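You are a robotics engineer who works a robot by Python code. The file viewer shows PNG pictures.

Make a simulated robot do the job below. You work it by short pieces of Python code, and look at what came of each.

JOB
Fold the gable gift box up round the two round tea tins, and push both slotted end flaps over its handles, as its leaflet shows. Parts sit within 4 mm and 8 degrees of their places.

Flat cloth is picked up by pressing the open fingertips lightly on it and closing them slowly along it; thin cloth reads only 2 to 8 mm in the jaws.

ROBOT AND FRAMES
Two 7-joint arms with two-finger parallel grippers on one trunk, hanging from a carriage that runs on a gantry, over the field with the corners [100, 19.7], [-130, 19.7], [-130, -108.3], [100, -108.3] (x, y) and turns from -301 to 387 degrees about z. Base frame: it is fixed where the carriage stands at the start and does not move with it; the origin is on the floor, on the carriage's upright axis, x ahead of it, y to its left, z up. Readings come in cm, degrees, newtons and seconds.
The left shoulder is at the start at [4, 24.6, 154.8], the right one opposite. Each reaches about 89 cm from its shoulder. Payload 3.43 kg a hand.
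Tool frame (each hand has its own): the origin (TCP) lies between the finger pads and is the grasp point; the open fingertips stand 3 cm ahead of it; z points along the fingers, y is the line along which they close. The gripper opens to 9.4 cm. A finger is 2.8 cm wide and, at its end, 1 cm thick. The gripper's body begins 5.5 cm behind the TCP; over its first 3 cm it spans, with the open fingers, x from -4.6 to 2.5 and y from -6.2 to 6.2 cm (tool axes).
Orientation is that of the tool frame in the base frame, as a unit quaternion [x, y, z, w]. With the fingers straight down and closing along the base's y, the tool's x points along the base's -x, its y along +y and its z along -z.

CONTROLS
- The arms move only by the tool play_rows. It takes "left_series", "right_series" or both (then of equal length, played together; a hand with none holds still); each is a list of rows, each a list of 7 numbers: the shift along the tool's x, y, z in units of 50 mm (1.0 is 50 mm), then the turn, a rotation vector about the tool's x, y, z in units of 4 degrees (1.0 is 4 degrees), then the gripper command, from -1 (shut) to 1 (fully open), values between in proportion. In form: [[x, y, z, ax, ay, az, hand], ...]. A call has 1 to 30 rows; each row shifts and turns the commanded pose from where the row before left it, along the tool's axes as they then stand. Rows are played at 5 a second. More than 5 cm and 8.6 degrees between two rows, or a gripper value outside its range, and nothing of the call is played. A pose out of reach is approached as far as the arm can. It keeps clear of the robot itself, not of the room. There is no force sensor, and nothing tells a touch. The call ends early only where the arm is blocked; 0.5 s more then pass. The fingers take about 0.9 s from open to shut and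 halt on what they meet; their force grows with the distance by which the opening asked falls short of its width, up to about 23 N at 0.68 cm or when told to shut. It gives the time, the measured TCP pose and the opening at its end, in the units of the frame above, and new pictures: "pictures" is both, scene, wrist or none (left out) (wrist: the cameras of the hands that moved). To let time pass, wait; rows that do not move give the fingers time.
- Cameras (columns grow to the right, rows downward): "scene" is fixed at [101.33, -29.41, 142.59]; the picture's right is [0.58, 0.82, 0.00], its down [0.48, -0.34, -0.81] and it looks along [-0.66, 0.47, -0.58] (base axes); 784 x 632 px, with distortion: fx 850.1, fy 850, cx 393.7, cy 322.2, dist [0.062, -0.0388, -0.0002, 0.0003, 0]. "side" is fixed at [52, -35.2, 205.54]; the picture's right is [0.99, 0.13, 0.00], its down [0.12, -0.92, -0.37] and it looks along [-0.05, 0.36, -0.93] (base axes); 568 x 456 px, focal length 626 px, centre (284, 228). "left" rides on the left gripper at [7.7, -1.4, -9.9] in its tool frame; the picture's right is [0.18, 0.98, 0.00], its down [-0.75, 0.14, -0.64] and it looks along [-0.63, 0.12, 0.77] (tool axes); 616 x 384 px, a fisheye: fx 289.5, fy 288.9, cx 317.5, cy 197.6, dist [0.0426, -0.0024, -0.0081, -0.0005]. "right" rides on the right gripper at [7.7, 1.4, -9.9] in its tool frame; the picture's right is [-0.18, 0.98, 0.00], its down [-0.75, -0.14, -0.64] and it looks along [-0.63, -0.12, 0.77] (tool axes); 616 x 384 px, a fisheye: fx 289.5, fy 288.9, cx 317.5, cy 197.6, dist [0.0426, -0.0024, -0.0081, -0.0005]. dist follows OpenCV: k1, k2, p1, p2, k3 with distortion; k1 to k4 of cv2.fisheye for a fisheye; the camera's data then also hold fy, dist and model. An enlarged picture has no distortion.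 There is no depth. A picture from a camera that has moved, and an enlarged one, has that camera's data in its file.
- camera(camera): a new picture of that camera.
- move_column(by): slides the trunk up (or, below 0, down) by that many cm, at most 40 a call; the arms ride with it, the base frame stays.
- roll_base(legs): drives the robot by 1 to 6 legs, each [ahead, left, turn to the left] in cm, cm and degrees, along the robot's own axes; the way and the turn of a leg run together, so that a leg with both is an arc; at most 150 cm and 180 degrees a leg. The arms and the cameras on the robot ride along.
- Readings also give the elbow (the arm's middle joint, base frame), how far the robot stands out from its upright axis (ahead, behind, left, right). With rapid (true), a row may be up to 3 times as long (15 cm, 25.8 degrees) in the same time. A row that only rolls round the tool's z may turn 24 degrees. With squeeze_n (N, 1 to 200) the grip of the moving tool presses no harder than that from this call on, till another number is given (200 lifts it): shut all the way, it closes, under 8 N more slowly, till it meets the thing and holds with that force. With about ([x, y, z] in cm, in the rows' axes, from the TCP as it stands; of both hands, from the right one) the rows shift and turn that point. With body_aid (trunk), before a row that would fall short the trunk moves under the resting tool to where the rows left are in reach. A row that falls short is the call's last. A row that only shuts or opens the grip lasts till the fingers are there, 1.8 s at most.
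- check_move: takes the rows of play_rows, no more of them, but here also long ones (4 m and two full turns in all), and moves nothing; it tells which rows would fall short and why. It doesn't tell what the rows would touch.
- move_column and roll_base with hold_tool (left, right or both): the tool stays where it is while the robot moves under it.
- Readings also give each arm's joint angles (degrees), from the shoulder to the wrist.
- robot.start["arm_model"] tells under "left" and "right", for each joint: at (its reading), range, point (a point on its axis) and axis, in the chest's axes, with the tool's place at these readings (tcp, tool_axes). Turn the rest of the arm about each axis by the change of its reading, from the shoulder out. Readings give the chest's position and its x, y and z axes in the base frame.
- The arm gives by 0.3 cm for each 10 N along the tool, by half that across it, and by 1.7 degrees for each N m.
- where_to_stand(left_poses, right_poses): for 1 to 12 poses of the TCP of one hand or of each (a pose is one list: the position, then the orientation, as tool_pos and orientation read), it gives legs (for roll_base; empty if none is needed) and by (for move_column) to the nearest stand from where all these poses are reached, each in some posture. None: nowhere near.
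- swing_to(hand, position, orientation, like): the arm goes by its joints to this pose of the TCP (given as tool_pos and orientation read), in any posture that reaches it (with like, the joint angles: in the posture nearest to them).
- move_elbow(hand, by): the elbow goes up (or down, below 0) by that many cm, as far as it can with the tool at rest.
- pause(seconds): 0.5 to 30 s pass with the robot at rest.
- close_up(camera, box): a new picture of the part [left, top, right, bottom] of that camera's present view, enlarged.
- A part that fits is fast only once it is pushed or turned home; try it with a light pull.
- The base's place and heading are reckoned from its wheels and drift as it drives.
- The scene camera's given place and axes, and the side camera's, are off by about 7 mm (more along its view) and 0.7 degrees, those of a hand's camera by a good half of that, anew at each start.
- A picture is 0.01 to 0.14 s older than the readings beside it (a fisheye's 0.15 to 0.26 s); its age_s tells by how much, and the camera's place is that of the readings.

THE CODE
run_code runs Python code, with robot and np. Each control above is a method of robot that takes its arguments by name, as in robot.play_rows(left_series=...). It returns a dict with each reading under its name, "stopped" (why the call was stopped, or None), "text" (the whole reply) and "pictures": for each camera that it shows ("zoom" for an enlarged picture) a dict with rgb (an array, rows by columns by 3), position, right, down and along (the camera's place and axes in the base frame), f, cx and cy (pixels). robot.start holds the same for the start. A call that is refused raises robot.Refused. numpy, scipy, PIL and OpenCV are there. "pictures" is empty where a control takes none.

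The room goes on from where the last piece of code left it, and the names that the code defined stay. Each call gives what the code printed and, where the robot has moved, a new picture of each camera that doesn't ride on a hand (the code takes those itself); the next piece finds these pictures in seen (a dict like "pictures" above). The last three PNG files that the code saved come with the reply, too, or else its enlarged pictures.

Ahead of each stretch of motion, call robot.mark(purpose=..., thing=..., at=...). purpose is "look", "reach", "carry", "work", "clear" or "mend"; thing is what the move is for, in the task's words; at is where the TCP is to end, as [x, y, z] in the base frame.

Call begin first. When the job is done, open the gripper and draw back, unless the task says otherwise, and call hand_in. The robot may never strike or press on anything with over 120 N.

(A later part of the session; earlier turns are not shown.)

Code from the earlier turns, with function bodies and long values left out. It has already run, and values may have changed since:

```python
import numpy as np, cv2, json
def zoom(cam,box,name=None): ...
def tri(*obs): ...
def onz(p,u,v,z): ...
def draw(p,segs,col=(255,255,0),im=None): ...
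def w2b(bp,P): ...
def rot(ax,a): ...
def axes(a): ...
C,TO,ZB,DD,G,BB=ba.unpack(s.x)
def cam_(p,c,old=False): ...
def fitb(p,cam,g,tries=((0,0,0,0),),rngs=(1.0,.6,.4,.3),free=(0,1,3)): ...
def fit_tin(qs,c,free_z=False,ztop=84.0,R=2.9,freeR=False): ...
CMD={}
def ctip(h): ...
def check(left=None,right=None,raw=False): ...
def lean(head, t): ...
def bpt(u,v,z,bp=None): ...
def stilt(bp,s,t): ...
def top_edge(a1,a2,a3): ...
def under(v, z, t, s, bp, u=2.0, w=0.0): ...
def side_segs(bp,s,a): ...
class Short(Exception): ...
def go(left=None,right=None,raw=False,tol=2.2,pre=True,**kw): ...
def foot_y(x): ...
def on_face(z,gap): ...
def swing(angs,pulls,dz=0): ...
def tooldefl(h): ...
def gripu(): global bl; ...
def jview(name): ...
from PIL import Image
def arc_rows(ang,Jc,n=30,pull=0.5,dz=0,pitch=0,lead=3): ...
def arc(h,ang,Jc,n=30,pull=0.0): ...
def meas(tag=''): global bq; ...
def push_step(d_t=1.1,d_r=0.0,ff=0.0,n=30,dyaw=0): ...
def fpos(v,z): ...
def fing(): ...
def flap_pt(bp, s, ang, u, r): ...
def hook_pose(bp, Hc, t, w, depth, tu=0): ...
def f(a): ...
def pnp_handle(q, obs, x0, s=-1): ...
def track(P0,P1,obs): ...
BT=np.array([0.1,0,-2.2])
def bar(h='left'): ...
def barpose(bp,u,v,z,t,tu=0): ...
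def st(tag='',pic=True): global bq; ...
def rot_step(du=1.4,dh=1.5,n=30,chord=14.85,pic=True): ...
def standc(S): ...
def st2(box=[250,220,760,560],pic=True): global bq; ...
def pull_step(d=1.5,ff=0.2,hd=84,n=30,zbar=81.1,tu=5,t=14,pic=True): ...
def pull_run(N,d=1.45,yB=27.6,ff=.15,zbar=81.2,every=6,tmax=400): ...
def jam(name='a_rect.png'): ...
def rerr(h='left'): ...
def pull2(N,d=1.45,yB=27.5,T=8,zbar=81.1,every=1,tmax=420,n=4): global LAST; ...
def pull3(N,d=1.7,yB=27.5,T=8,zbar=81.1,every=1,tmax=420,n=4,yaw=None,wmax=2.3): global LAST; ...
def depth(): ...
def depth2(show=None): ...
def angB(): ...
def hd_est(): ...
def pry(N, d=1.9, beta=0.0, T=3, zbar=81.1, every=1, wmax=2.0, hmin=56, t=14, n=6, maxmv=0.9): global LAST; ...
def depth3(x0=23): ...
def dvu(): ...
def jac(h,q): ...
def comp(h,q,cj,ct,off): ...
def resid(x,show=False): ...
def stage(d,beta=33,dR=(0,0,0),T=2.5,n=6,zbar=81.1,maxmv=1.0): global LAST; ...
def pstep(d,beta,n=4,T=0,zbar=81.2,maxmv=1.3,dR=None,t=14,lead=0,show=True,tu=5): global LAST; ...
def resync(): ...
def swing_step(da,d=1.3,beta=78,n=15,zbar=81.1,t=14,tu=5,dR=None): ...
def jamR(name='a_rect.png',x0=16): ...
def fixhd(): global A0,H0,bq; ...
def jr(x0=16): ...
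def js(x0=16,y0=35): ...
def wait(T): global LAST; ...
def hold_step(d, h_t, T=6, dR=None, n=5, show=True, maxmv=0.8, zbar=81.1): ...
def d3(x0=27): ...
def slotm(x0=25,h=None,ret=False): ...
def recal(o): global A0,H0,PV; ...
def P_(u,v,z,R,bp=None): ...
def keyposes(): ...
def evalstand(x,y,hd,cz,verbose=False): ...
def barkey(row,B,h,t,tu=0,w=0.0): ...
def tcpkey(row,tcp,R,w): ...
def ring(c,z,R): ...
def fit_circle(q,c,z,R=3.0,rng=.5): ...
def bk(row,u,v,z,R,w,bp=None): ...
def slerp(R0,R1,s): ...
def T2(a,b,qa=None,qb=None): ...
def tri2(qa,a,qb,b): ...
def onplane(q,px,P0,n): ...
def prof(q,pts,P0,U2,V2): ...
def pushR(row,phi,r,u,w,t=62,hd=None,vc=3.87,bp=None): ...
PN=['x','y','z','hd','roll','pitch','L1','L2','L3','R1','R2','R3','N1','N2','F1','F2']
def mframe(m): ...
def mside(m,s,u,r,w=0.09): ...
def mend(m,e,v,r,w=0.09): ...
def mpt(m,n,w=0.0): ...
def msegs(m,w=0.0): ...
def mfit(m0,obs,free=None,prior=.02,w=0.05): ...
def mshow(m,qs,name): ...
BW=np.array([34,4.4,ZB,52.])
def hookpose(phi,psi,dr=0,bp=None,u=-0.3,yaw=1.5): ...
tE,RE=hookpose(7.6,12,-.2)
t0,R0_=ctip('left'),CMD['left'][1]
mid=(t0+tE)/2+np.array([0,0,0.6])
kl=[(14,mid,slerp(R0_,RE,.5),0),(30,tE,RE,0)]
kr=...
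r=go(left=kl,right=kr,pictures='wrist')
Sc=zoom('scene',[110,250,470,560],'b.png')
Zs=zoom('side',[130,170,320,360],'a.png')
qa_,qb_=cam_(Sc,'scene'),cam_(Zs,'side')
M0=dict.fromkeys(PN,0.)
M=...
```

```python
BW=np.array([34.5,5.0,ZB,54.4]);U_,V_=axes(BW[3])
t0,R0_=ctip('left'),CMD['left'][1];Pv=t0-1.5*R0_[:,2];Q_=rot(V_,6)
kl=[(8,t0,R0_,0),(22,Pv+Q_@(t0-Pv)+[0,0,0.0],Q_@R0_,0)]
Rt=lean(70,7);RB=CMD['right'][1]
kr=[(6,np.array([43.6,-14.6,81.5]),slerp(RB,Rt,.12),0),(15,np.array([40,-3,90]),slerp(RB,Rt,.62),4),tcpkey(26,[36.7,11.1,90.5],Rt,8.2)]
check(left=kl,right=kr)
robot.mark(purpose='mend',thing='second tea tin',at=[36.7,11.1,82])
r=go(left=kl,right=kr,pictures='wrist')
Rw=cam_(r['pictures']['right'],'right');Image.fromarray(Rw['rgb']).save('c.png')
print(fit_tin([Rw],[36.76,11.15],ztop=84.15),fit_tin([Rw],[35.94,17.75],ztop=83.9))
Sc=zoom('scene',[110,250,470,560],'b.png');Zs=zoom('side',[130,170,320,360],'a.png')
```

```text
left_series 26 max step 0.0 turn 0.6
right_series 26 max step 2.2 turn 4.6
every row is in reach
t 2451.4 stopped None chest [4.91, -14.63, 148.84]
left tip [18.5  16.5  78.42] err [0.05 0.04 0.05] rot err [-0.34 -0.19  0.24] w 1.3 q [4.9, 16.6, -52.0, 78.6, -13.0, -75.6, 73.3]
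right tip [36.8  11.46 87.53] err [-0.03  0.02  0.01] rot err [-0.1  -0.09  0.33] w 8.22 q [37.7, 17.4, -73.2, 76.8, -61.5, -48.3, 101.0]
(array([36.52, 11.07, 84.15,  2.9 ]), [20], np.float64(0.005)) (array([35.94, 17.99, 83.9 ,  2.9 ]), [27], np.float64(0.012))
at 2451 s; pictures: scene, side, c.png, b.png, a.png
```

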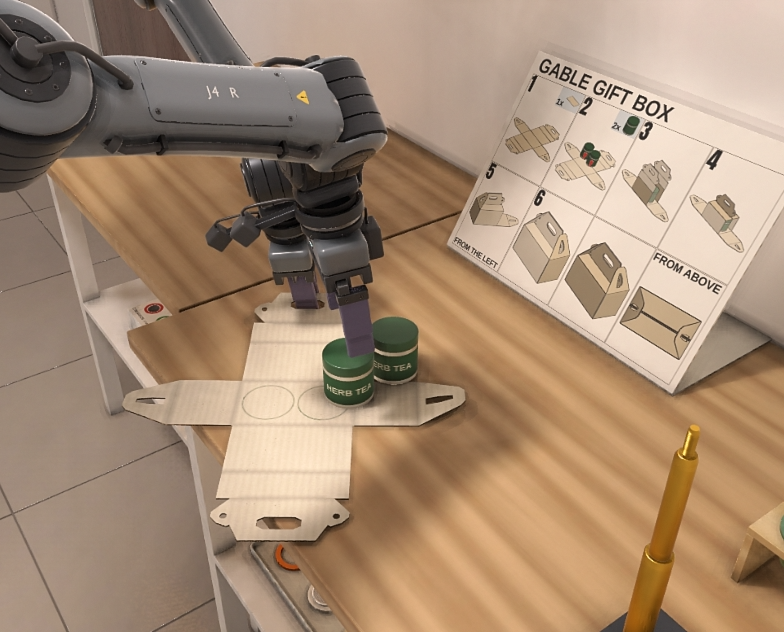

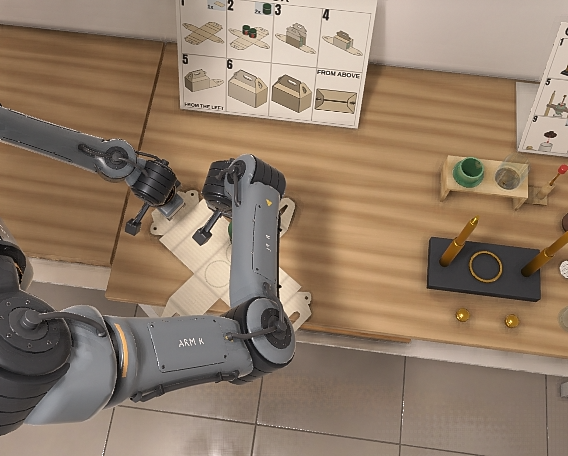

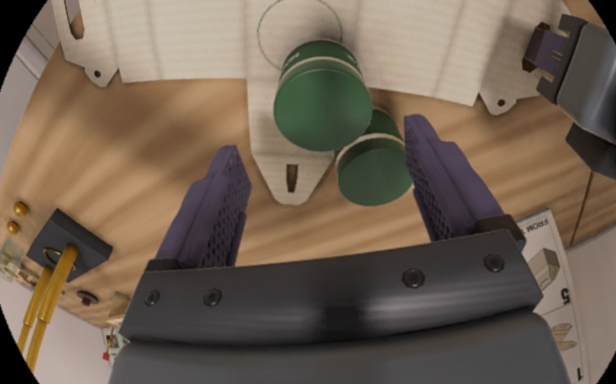

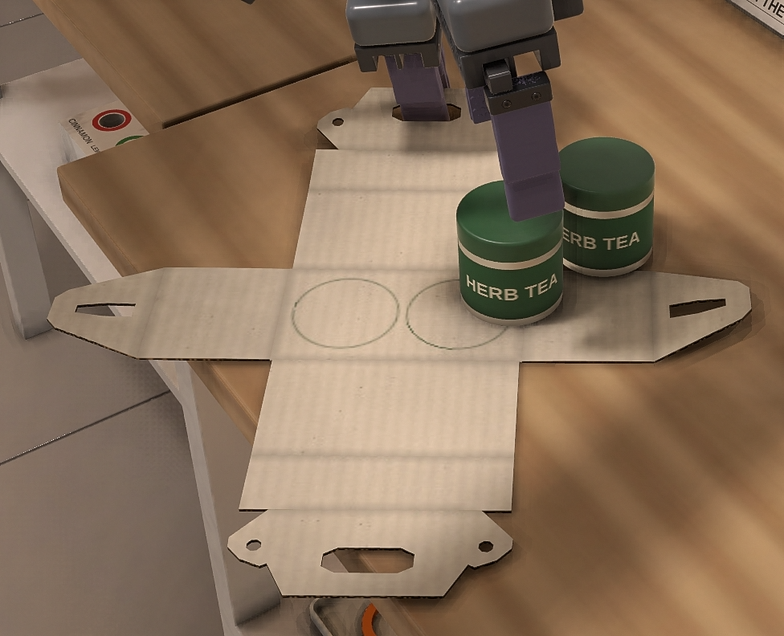

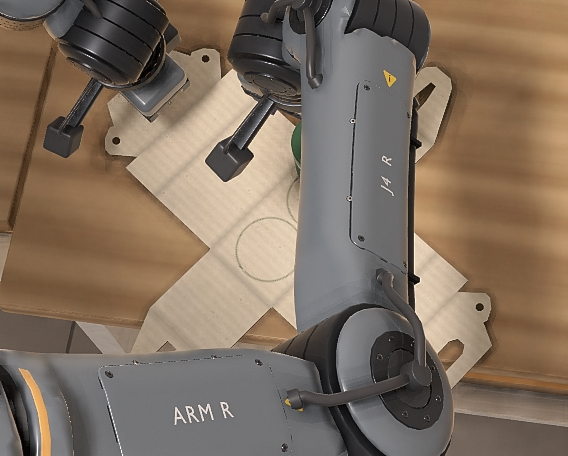

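```python
qa_,qb_=cam_(Sc,'scene'),cam_(Zs,'side')
b=fitb(Sc,'scene',[34.5,5,78.17,54.4],[(0,0,0,0),(.3,0,0,1),(-.3,0,0,-1)]);print('scene',b[0],len(b[1]),b[2])
b2=fitb(Zs,'side',[34.5,5,78.17,54.4],[(0,0,0,0),(.3,0,0,1),(-.3,0,0,-1)]);print('side',b2[0],len(b2[1]),b2[2])
for u in (-3.17,3.17):
    for nm,q in (('side',qb_),('scene',qa_),('wrist',Rw)):
        o=fit_circle(q,bpt(u,0,0,b2[0]),78.18,R=2.94,rng=.6);print(u,nm,None if o is None else o[:3])
r=go(right=[tcpkey(9,[36.52,11.05,82.0],Rt,8.2),tcpkey(11,[36.52,11.05,82.0],Rt,6.4),tcpkey(14,[36.52,11.05,82.0],Rt,0)],pictures='wrist');print(r['right_tool_pos'])
Zw=zoom('right',[190,50,470,290]);qz_=cam_(Zw,'right');T_=np.array(r['right_tool_pos'])
Image.fromarray(draw(qz_,ring(T_,84.1,2.95)+ring(T_,78.2,2.88))).save('c.png')
```

```text
scene [34.44  5.12 78.17 54.56] 144 0.03157147640679003
side [34.46  5.14 78.17 54.34] 117 0.023973313901963778
-3.17 side (array([32.6 ,  2.51,  2.94]), 36, np.float64(0.006))
-3.17 scene (array([32.68,  2.51,  2.93]), 49, np.float64(0.012))
-3.17 wrist None
3.17 side (array([36.3,  7.7,  2.9]), 24, np.float64(0.026))
3.17 scene (array([36.44,  7.68,  2.94]), 33, np.float64(0.005))
3.17 wrist (array([36.29,  7.74,  2.94]), 24, np.float64(0.006))
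t 2455.4 stopped None chest [4.97, -14.54, 149.01]
right tip [36.55 11.49 78.91] err [-0.09  0.1  -0.11] rot err [-0.01 -0.01  0.18] w 5.9 q [35.8, 11.9, -80.6, 59.4, -43.3, -40.5, 87.5]
[36.43, 11.15, 81.89]
at 2455 s; pictures: scene, side, c.png
```

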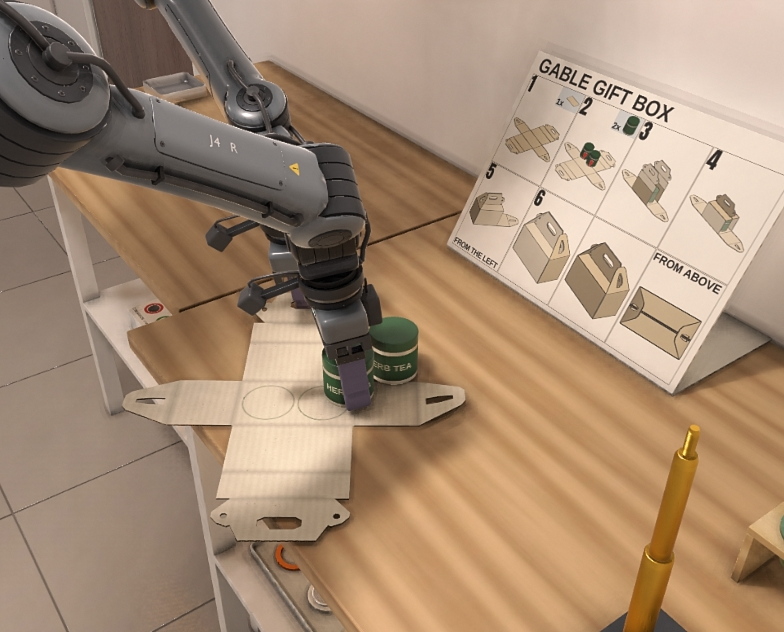

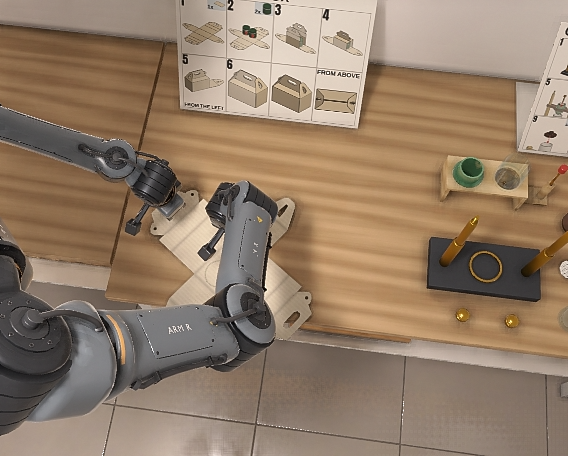

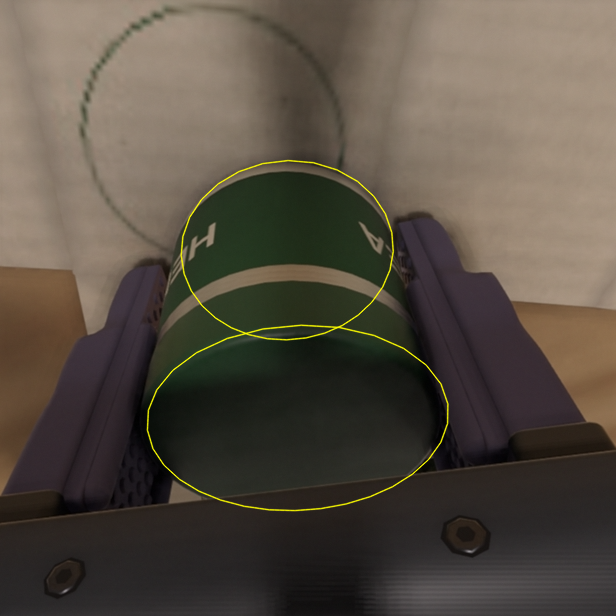

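```python
Rt2=lean(62,7)
robot.mark(purpose='mend',thing='second tea tin',at=[32.5,2.58,81.9])
r=go(right=[tcpkey(4,[36.4,10.5,83.6],Rt,0),tcpkey(12,[32.7,2.9,83.4],Rt2,0),tcpkey(17,[32.5,2.58,81.85],Rt2,0)],pictures='wrist');print(r['right_tool_pos'])
Zw=zoom('right',[190,50,470,290]);qz_=cam_(Zw,'right');T_=np.array(r['right_tool_pos'])
Image.fromarray(draw(qz_,ring([32.58,2.55],84.1,2.95)+ring([32.58,2.55],78.2,2.88))).save('c.png')
Sc=zoom('scene',[215,335,365,450],'b.png')
o=fit_circle(cam_(Sc,'scene'),[36.4,7.7],78.18,R=2.94,rng=.5);print(o[:3] if o else None)
```

```text
t 2459.2 stopped None chest [4.77, -14.56, 148.82]
right tip [32.73  2.94 78.9 ] err [0.04 0.04 0.03] rot err [ 0.01 -0.35  0.11] w 5.9 q [27.9, 23.0, -82.3, 78.9, -39.2, -49.9, 98.0]
[32.54, 2.62, 81.88]
(array([36.52,  7.68,  2.93]), 53, np.float64(0.009))
at 2459 s; pictures: scene, side, c.png, b.png
```

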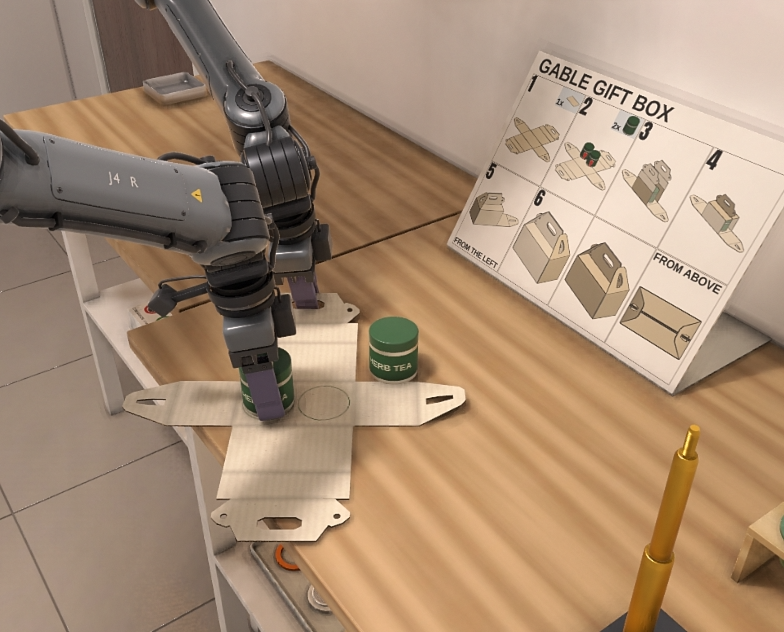

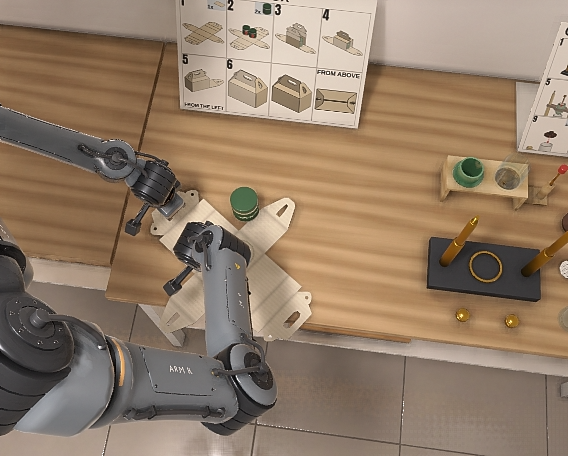

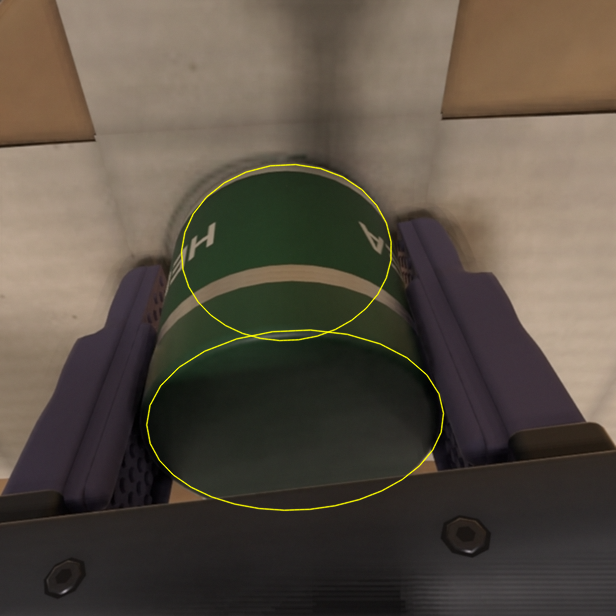

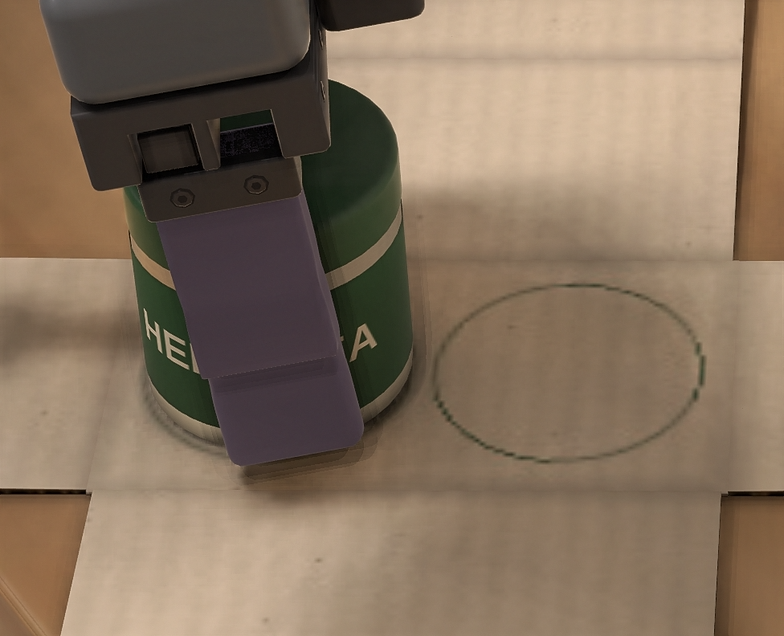

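```python
for zz in (78.17,78.4):
    A_=onz(qz_,95,139,zz);B_=onz(qz_,442,118,zz);M_=(A_+B_)/2;d=(A_-B_)/np.linalg.norm(A_-B_);Uw=np.array([-d[1],d[0],0]);print(zz,np.linalg.norm(A_-B_),np.degrees(np.arctan2(Uw[1],Uw[0])),'target',M_+3.55*Uw)
Z2=zoom('right',[245,95,385,200]);q2=cam_(Z2,'right');Image.fromarray(Z2['rgb']).save('c.png')
b=fitb(zoom('scene',[110,250,470,560]),'scene',[34.5,5.1,78.17,54.4],[(0,0,0,0),(.3,0,0,1),(-.3,0,0,-1)]);print('scene',b[0],len(b[1]),b[2],bpt(-3.17,0,0,b[0]))
```

```text
78.17 7.8905445579021 54.57518851842041 target [32.72  2.24 78.17]
78.4 7.744839739980855 54.57518851842045 target [32.66  2.17 78.4 ]
scene [34.59  5.08 78.17 54.52] 146 0.017560472298321805 [32.75  2.5   0.  ]
at 2459 s; pictures: c.png
```

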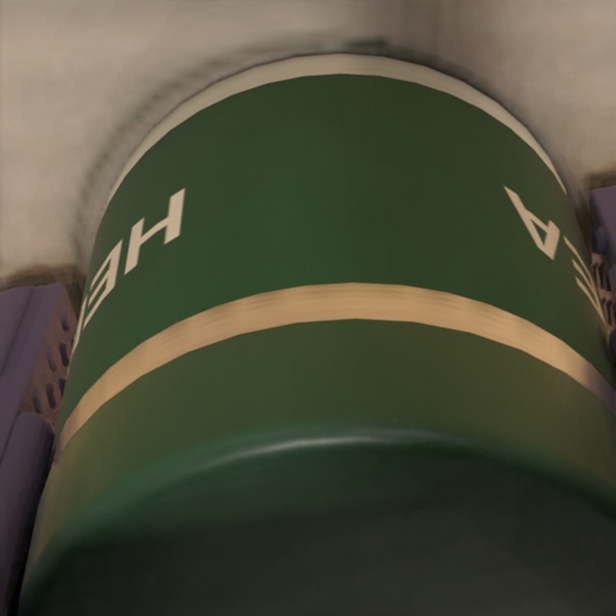

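```python
r=go(right=[tcpkey(2,[32.52,2.5,82.25],Rt2,0),tcpkey(4,[32.6,2.22,82.2],Rt2,0),tcpkey(7,[32.6,2.24,81.8],Rt2,0)],pictures='wrist');print(r['right_tool_pos'])
Z2=zoom('right',[245,95,385,200],'c.png');Sc=zoom('scene',[215,335,365,450],'b.png')
```

```text
t 2460.9 stopped None chest [4.81, -14.53, 148.97]
right tip [32.77  2.49 78.95] err [-0.02 -0.07  0.13] rot err [ 0.01 -0.35  0.11] w 5.9 q [28.5, 23.6, -83.6, 79.3, -39.0, -49.3, 99.0]
[32.58, 2.17, 81.93]
at 2461 s; pictures: scene, side, c.png, b.png
```

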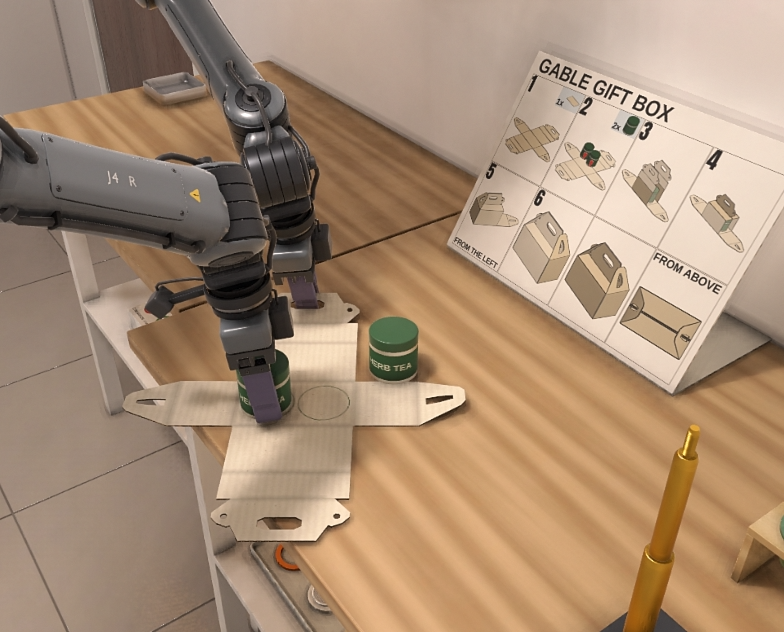

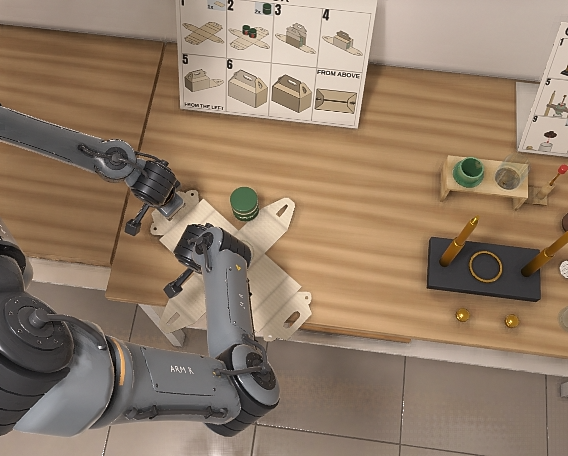

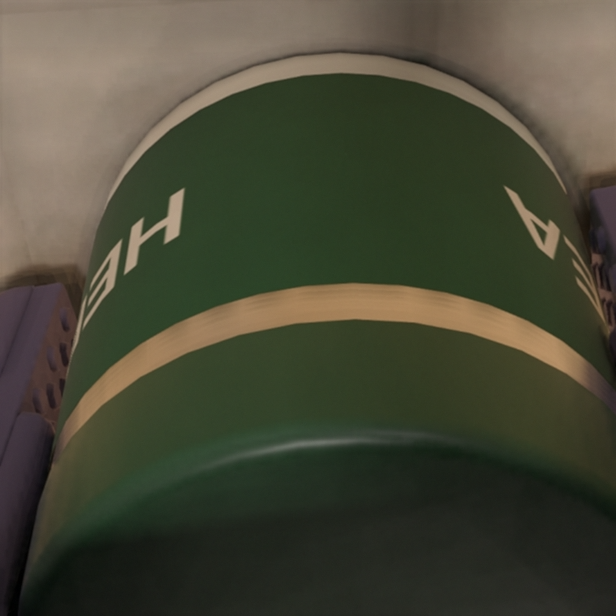

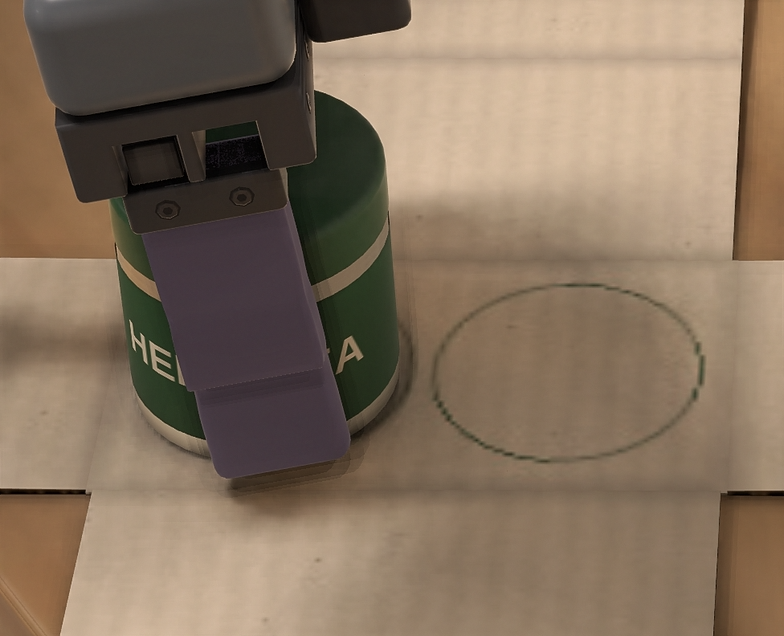

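```python
r=go(right=[tcpkey(2,[32.66,2.32,82.05],Rt2,0),tcpkey(5,[32.70,2.38,81.8],Rt2,0)],pictures='wrist');print(r['right_tool_pos'])
Z2=zoom('right',[245,95,385,200],'c.png');Sc=zoom('scene',[215,335,365,450],'b.png')
```

```text
t 2461.9 stopped None chest [4.82, -14.53, 148.96]
right tip [32.87  2.73 78.93] err [-0.02  0.02  0.11] rot err [ 0.11 -0.29  0.11] w 5.9 q [28.6, 23.4, -83.5, 79.1, -39.0, -49.2, 98.8]
[32.68, 2.4, 81.91]
at 2462 s; pictures: scene, side, c.png, b.png
```

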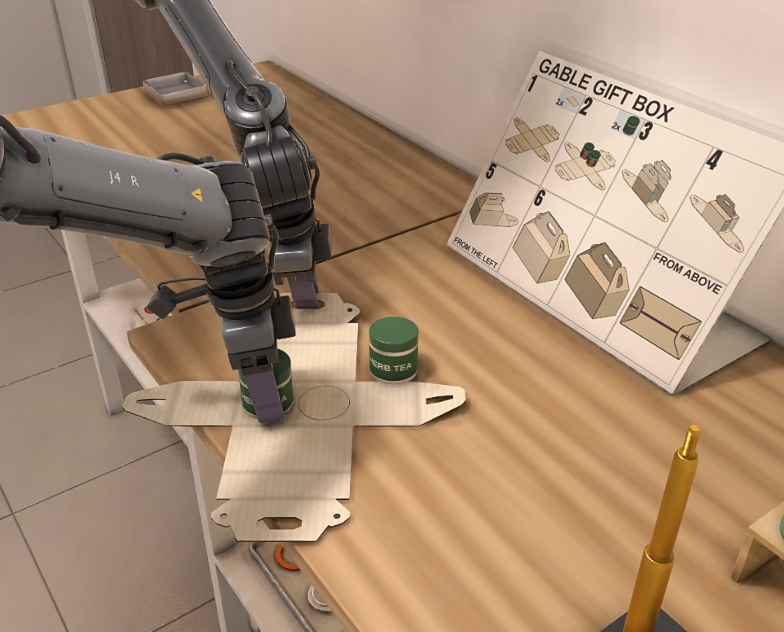

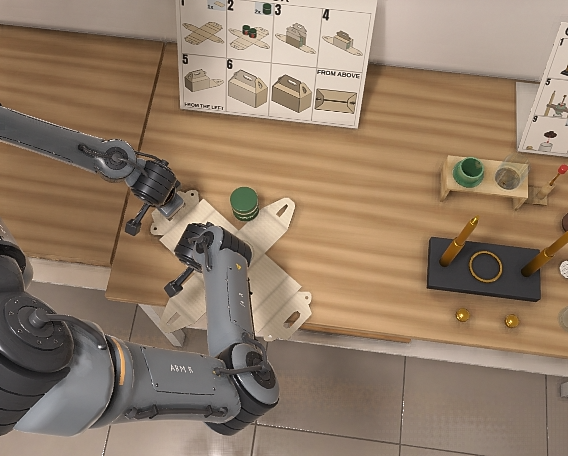

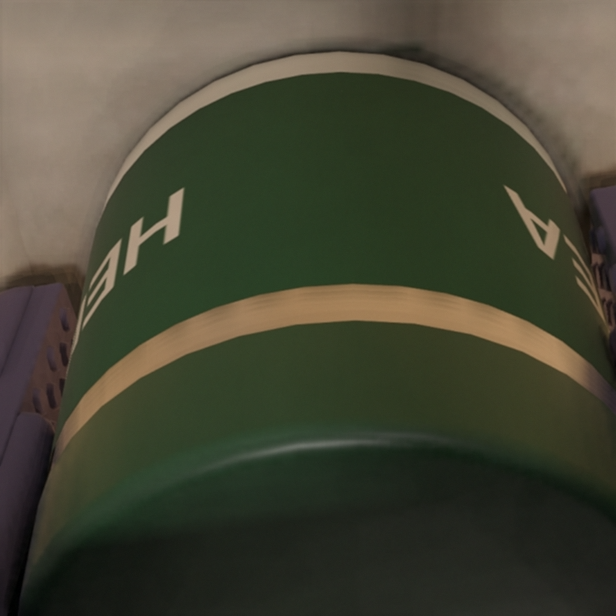

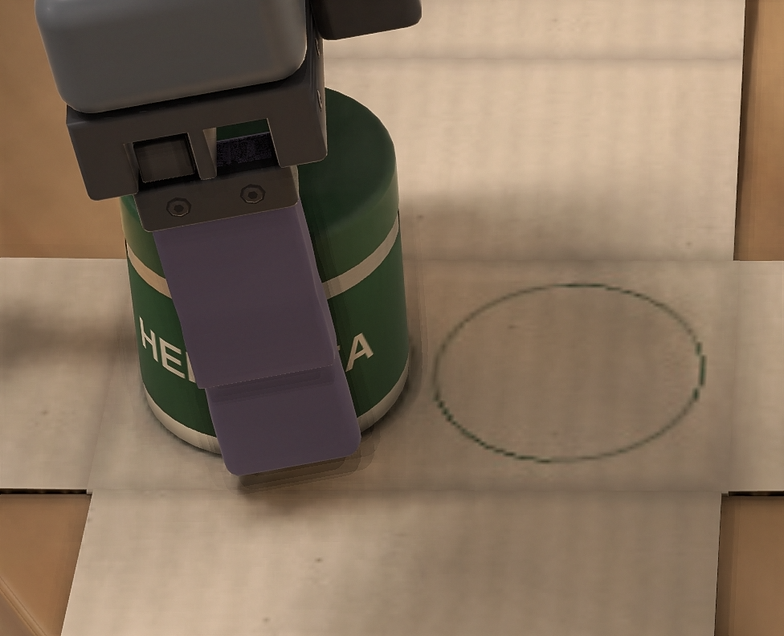

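```python
robot.mark(purpose='mend',thing='first tea tin',at=[35.95,17.9,81.8])
kr=[tcpkey(3,[32.7,2.38,81.8],Rt2,8.0),tcpkey(4,[32.7,2.38,81.9],Rt2,8.2),tcpkey(11,[32.9,3.0,88.6],Rt2,8.4),tcpkey(16,[34.4,10.5,89.8],Rt2,8.4),tcpkey(21,[35.85,17.4,88.4],Rt2,8.4),tcpkey(29,[35.95,17.88,81.8],Rt2,8.4)]
check(right=kr)
r=go(right=kr,pictures='wrist');print(r['right_tool_pos'])
Zw=zoom('right',[190,0,470,290]);qz_=cam_(Zw,'right');T_=np.array(r['right_tool_pos'])
Image.fromarray(draw(qz_,ring(T_,83.9,2.95)+ring(T_,78.0,2.88))).save('c.png')
Sc=zoom('scene',[215,315,425,460],'b.png');qa_=cam_(Sc,'scene')
try: print(fit_tin([qa_],[32.7,2.4],ztop=84.15),fit_circle(qa_,[36.5,7.7],78.18,R=2.94)[:3])
except Exception as e: print(e)
```

```text
right_series 29 max step 2.0 turn 0.0
every row is in reach
t 2468.7 stopped None chest [4.82, -14.53, 148.98]
right tip [36.22 18.11 78.79] err [ 0.09 -0.1  -0.03] rot err [ 0.21 -0.25  0.27] w 8.37 q [38.8, -2.5, -76.9, 37.6, -40.7, -37.9, 86.7]
[36.04, 17.78, 81.77]
(array([32.87,  2.4 , 84.15,  2.9 ]), [29], np.float64(0.003)) (array([36.51,  7.71,  2.94]), 50, np.float64(0.011))
at 2469 s; pictures: scene, side, c.png, b.png
```

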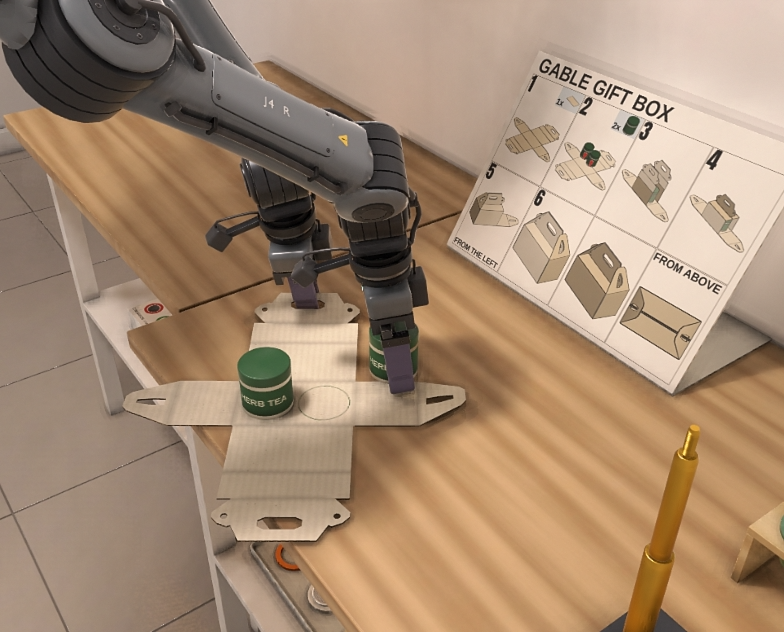

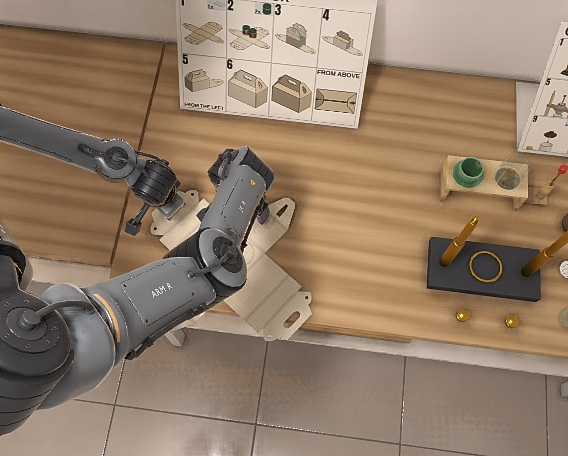

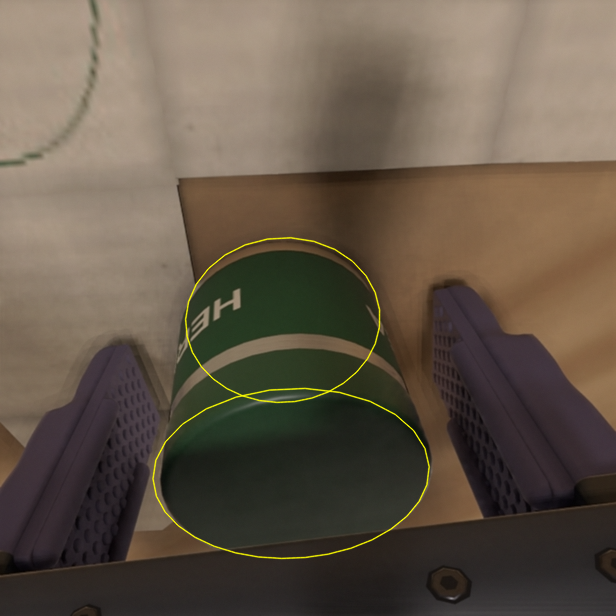

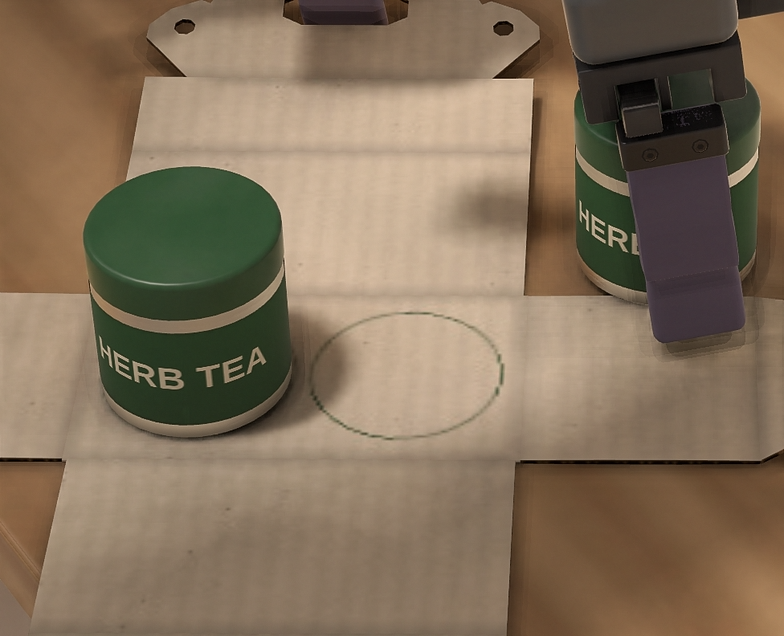

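```python
r=go(right=[tcpkey(2,[35.82,17.96,81.8],Rt2,6.4),tcpkey(5,[35.82,17.96,81.8],Rt2,0)]);print(r['right_tool_pos'])
robot.mark(purpose='mend',thing='first tea tin',at=[36.32,7.71,81.95])
r=go(right=[tcpkey(4,[35.75,17.8,83.6],Rt2,0),tcpkey(13,[36.6,8.4,83.6],Rt2,0),tcpkey(16,[36.36,7.8,82.8],Rt2,0),tcpkey(20,[36.32,7.72,81.88],Rt2,0)],pictures='wrist');print(r['right_tool_pos'])
Z2=zoom('right',[235,40,395,200],'c.png');Sc=zoom('scene',[225,335,375,450],'b.png')
```

```text
t 2470.5 stopped None chest [4.82, -14.53, 148.98]
right tip [36.02 18.25 78.81] err [ 0.01 -0.04 -0.01] rot err [ 0.1  -0.3   0.21] w 5.9 q [38.7, -2.6, -76.9, 37.8, -40.7, -38.2, 86.8]
[35.83, 17.92, 81.79]
t 2474.7 stopped None chest [4.82, -14.53, 149.02]
right tip [36.52  8.12 79.13] err [0.03 0.09 0.23] rot err [-0.22  0.04  0.12] w 5.89 q [32.4, 17.0, -79.0, 67.0, -42.8, -44.6, 95.0]
[36.35, 7.81, 82.11]
at 2475 s; pictures: scene, side, c.png, b.png
```

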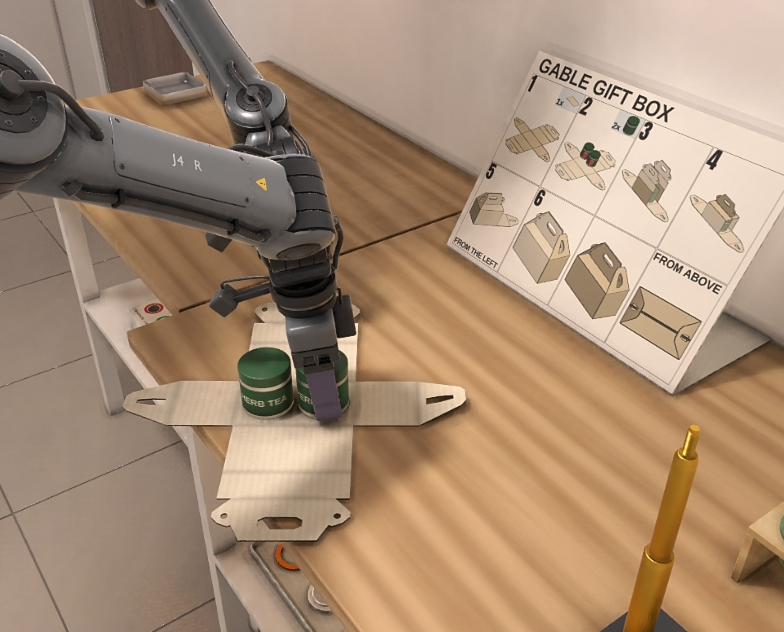

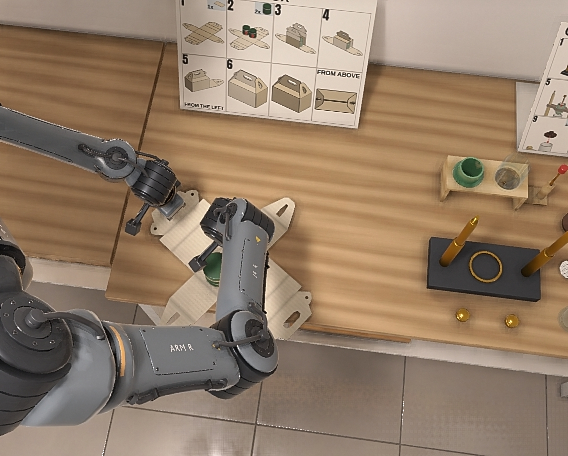

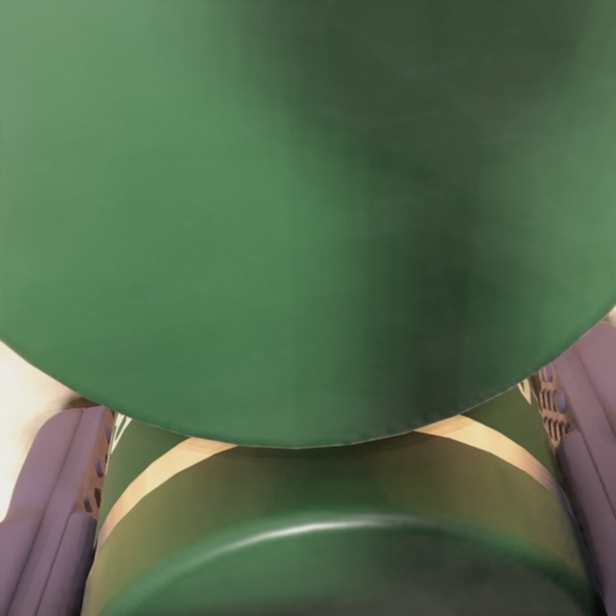

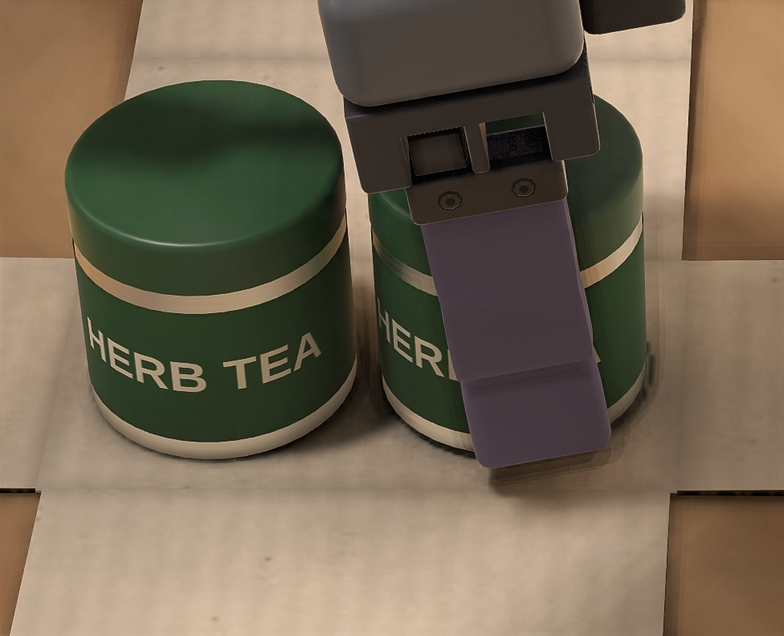

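```python
BW=np.array([34.5,5.08,ZB,54.5]);U_,V_=axes(BW[3])
RP=lean(54.5,45)
r=go(right=[tcpkey(2,[36.3,7.68,81.72],Rt2,0),tcpkey(3,[36.3,7.68,81.72],Rt2,6.4),tcpkey(6,[36.3,7.68,81.75],Rt2,7.8)]);print(r['right_tool_pos'])
kr=[bk(7,3.3,0,7.6,Rt2,7.8),bk(15,-5,0,9.2,slerp(Rt2,RP,.55),6),bk(21,-8.3,0,5.5,RP,4.6),bk(28,-7.0,0,1.5,RP,4.6)]
check(right=kr)
robot.mark(purpose='reach',thing='near end wall of the gift box (to hold it down)',at=list(kr[-1][1]-3*RP[:,2]))
r=go(right=kr,pictures='wrist')
Image.fromarray(r['pictures']['right']['rgb']).save('c.png')
Sc=zoom('scene',[170,310,400,470],'b.png');qa_=cam_(Sc,'scene')
b=fitb(zoom('scene',[110,250,470,560]),'scene',[34.5,5.1,78.17,54.4],[(0,0,0,0),(.3,0,0,1),(-.3,0,0,-1)]);print('scene',b[0],len(b[1]),b[2])
for u in (-3.17,3.17):
    try: o=fit_tin([qa_],bpt(u,0,0,b[0]),ztop=84.1);print(o,w2b(b[0],o[0][:3]))
    except Exception as e: print(e)
print('bar',w2b(BW,bar()),bar()[2]-78)
```

```text
t 2476.5 stopped None chest [4.82, -14.53, 149.02]
right tip [36.64  8.11 78.74] err [ 0.18  0.11 -0.03] rot err [-0.03  0.16  0.13] w 7.77 q [32.3, 16.9, -79.2, 66.5, -42.2, -44.2, 94.5]
[36.48, 7.79, 81.72]
right_series 28 max step 1.6 turn 3.8
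every row is in reach
t 2482.6 stopped None chest [4.85, -14.62, 148.75]
right tip [30.44 -0.7  79.51] err [ 0.01 -0.07  0.02] rot err [-0.29 -0.14  0.12] w 4.55 q [26.3, 20.0, -128.4, 77.2, 57.2, -52.5, 70.0]
scene [34.6   5.1  78.17 54.53] 144 0.016449692754188172
(array([32.84,  2.42, 84.1 ,  2.9 ]), [29], np.float64(0.006)) [[-3.21  0.12]]
(array([36.51,  7.64, 84.1 ,  2.9 ]), [29], np.float64(0.002)) [[3.17 0.08]]
bar [[ -0.29 -19.2 ]] 2.550553226076076
at 2483 s; pictures: scene, side, c.png, b.png
```

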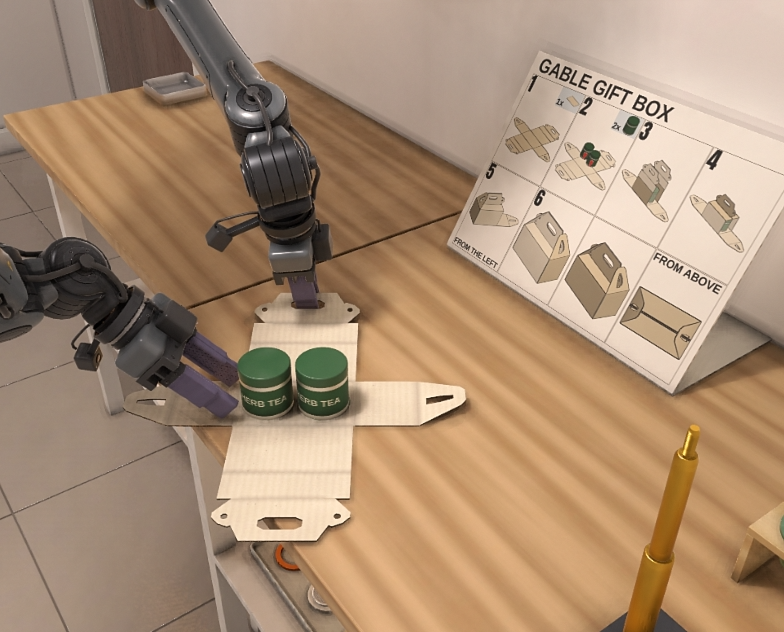

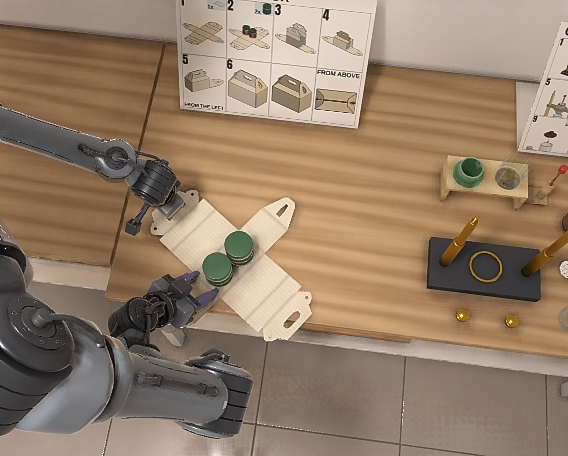

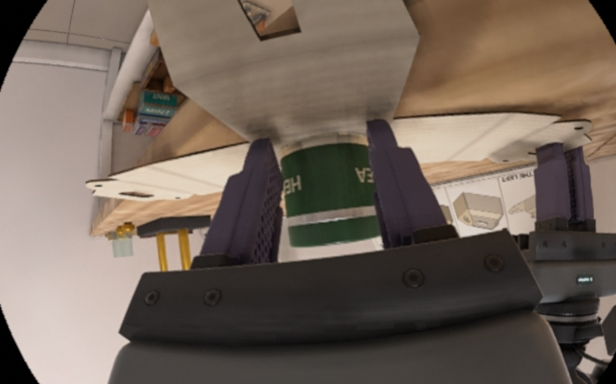

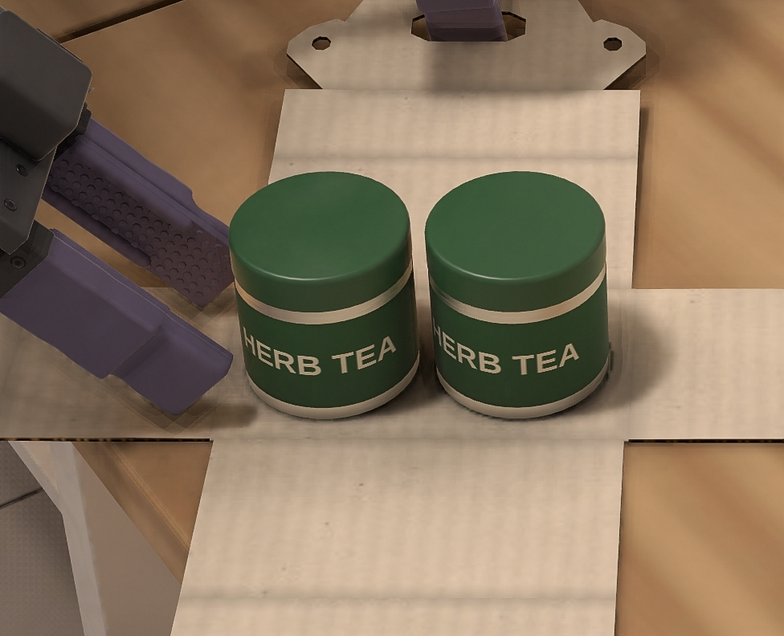

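```python
robot.mark(purpose='work',thing='near end wall of the gift box (to hold it down)',at=list(bpt(-6.9,0,78.5,BW)-3*RP[:,2]))
r=go(right=[bk(6,-6.9,0,0.5,RP,4.6)])
Zl=zoom('left',[170,0,420,220],'c.png');ql_=cam_(Zl,'left')
Sc=zoom('scene',[200,270,400,450],'b.png');qa_=cam_(Sc,'scene')
```

```text
t 2483.9 stopped None chest [4.87, -14.64, 148.8]
right tip [30.48 -0.63 79.12] err [-0.01 -0.11  0.61] rot err [ 0.24 -0.15  0.19] w 4.55 q [23.4, 20.5, -124.5, 75.6, 57.3, -49.4, 67.5]
at 2484 s; pictures: scene, side, c.png, b.png
```

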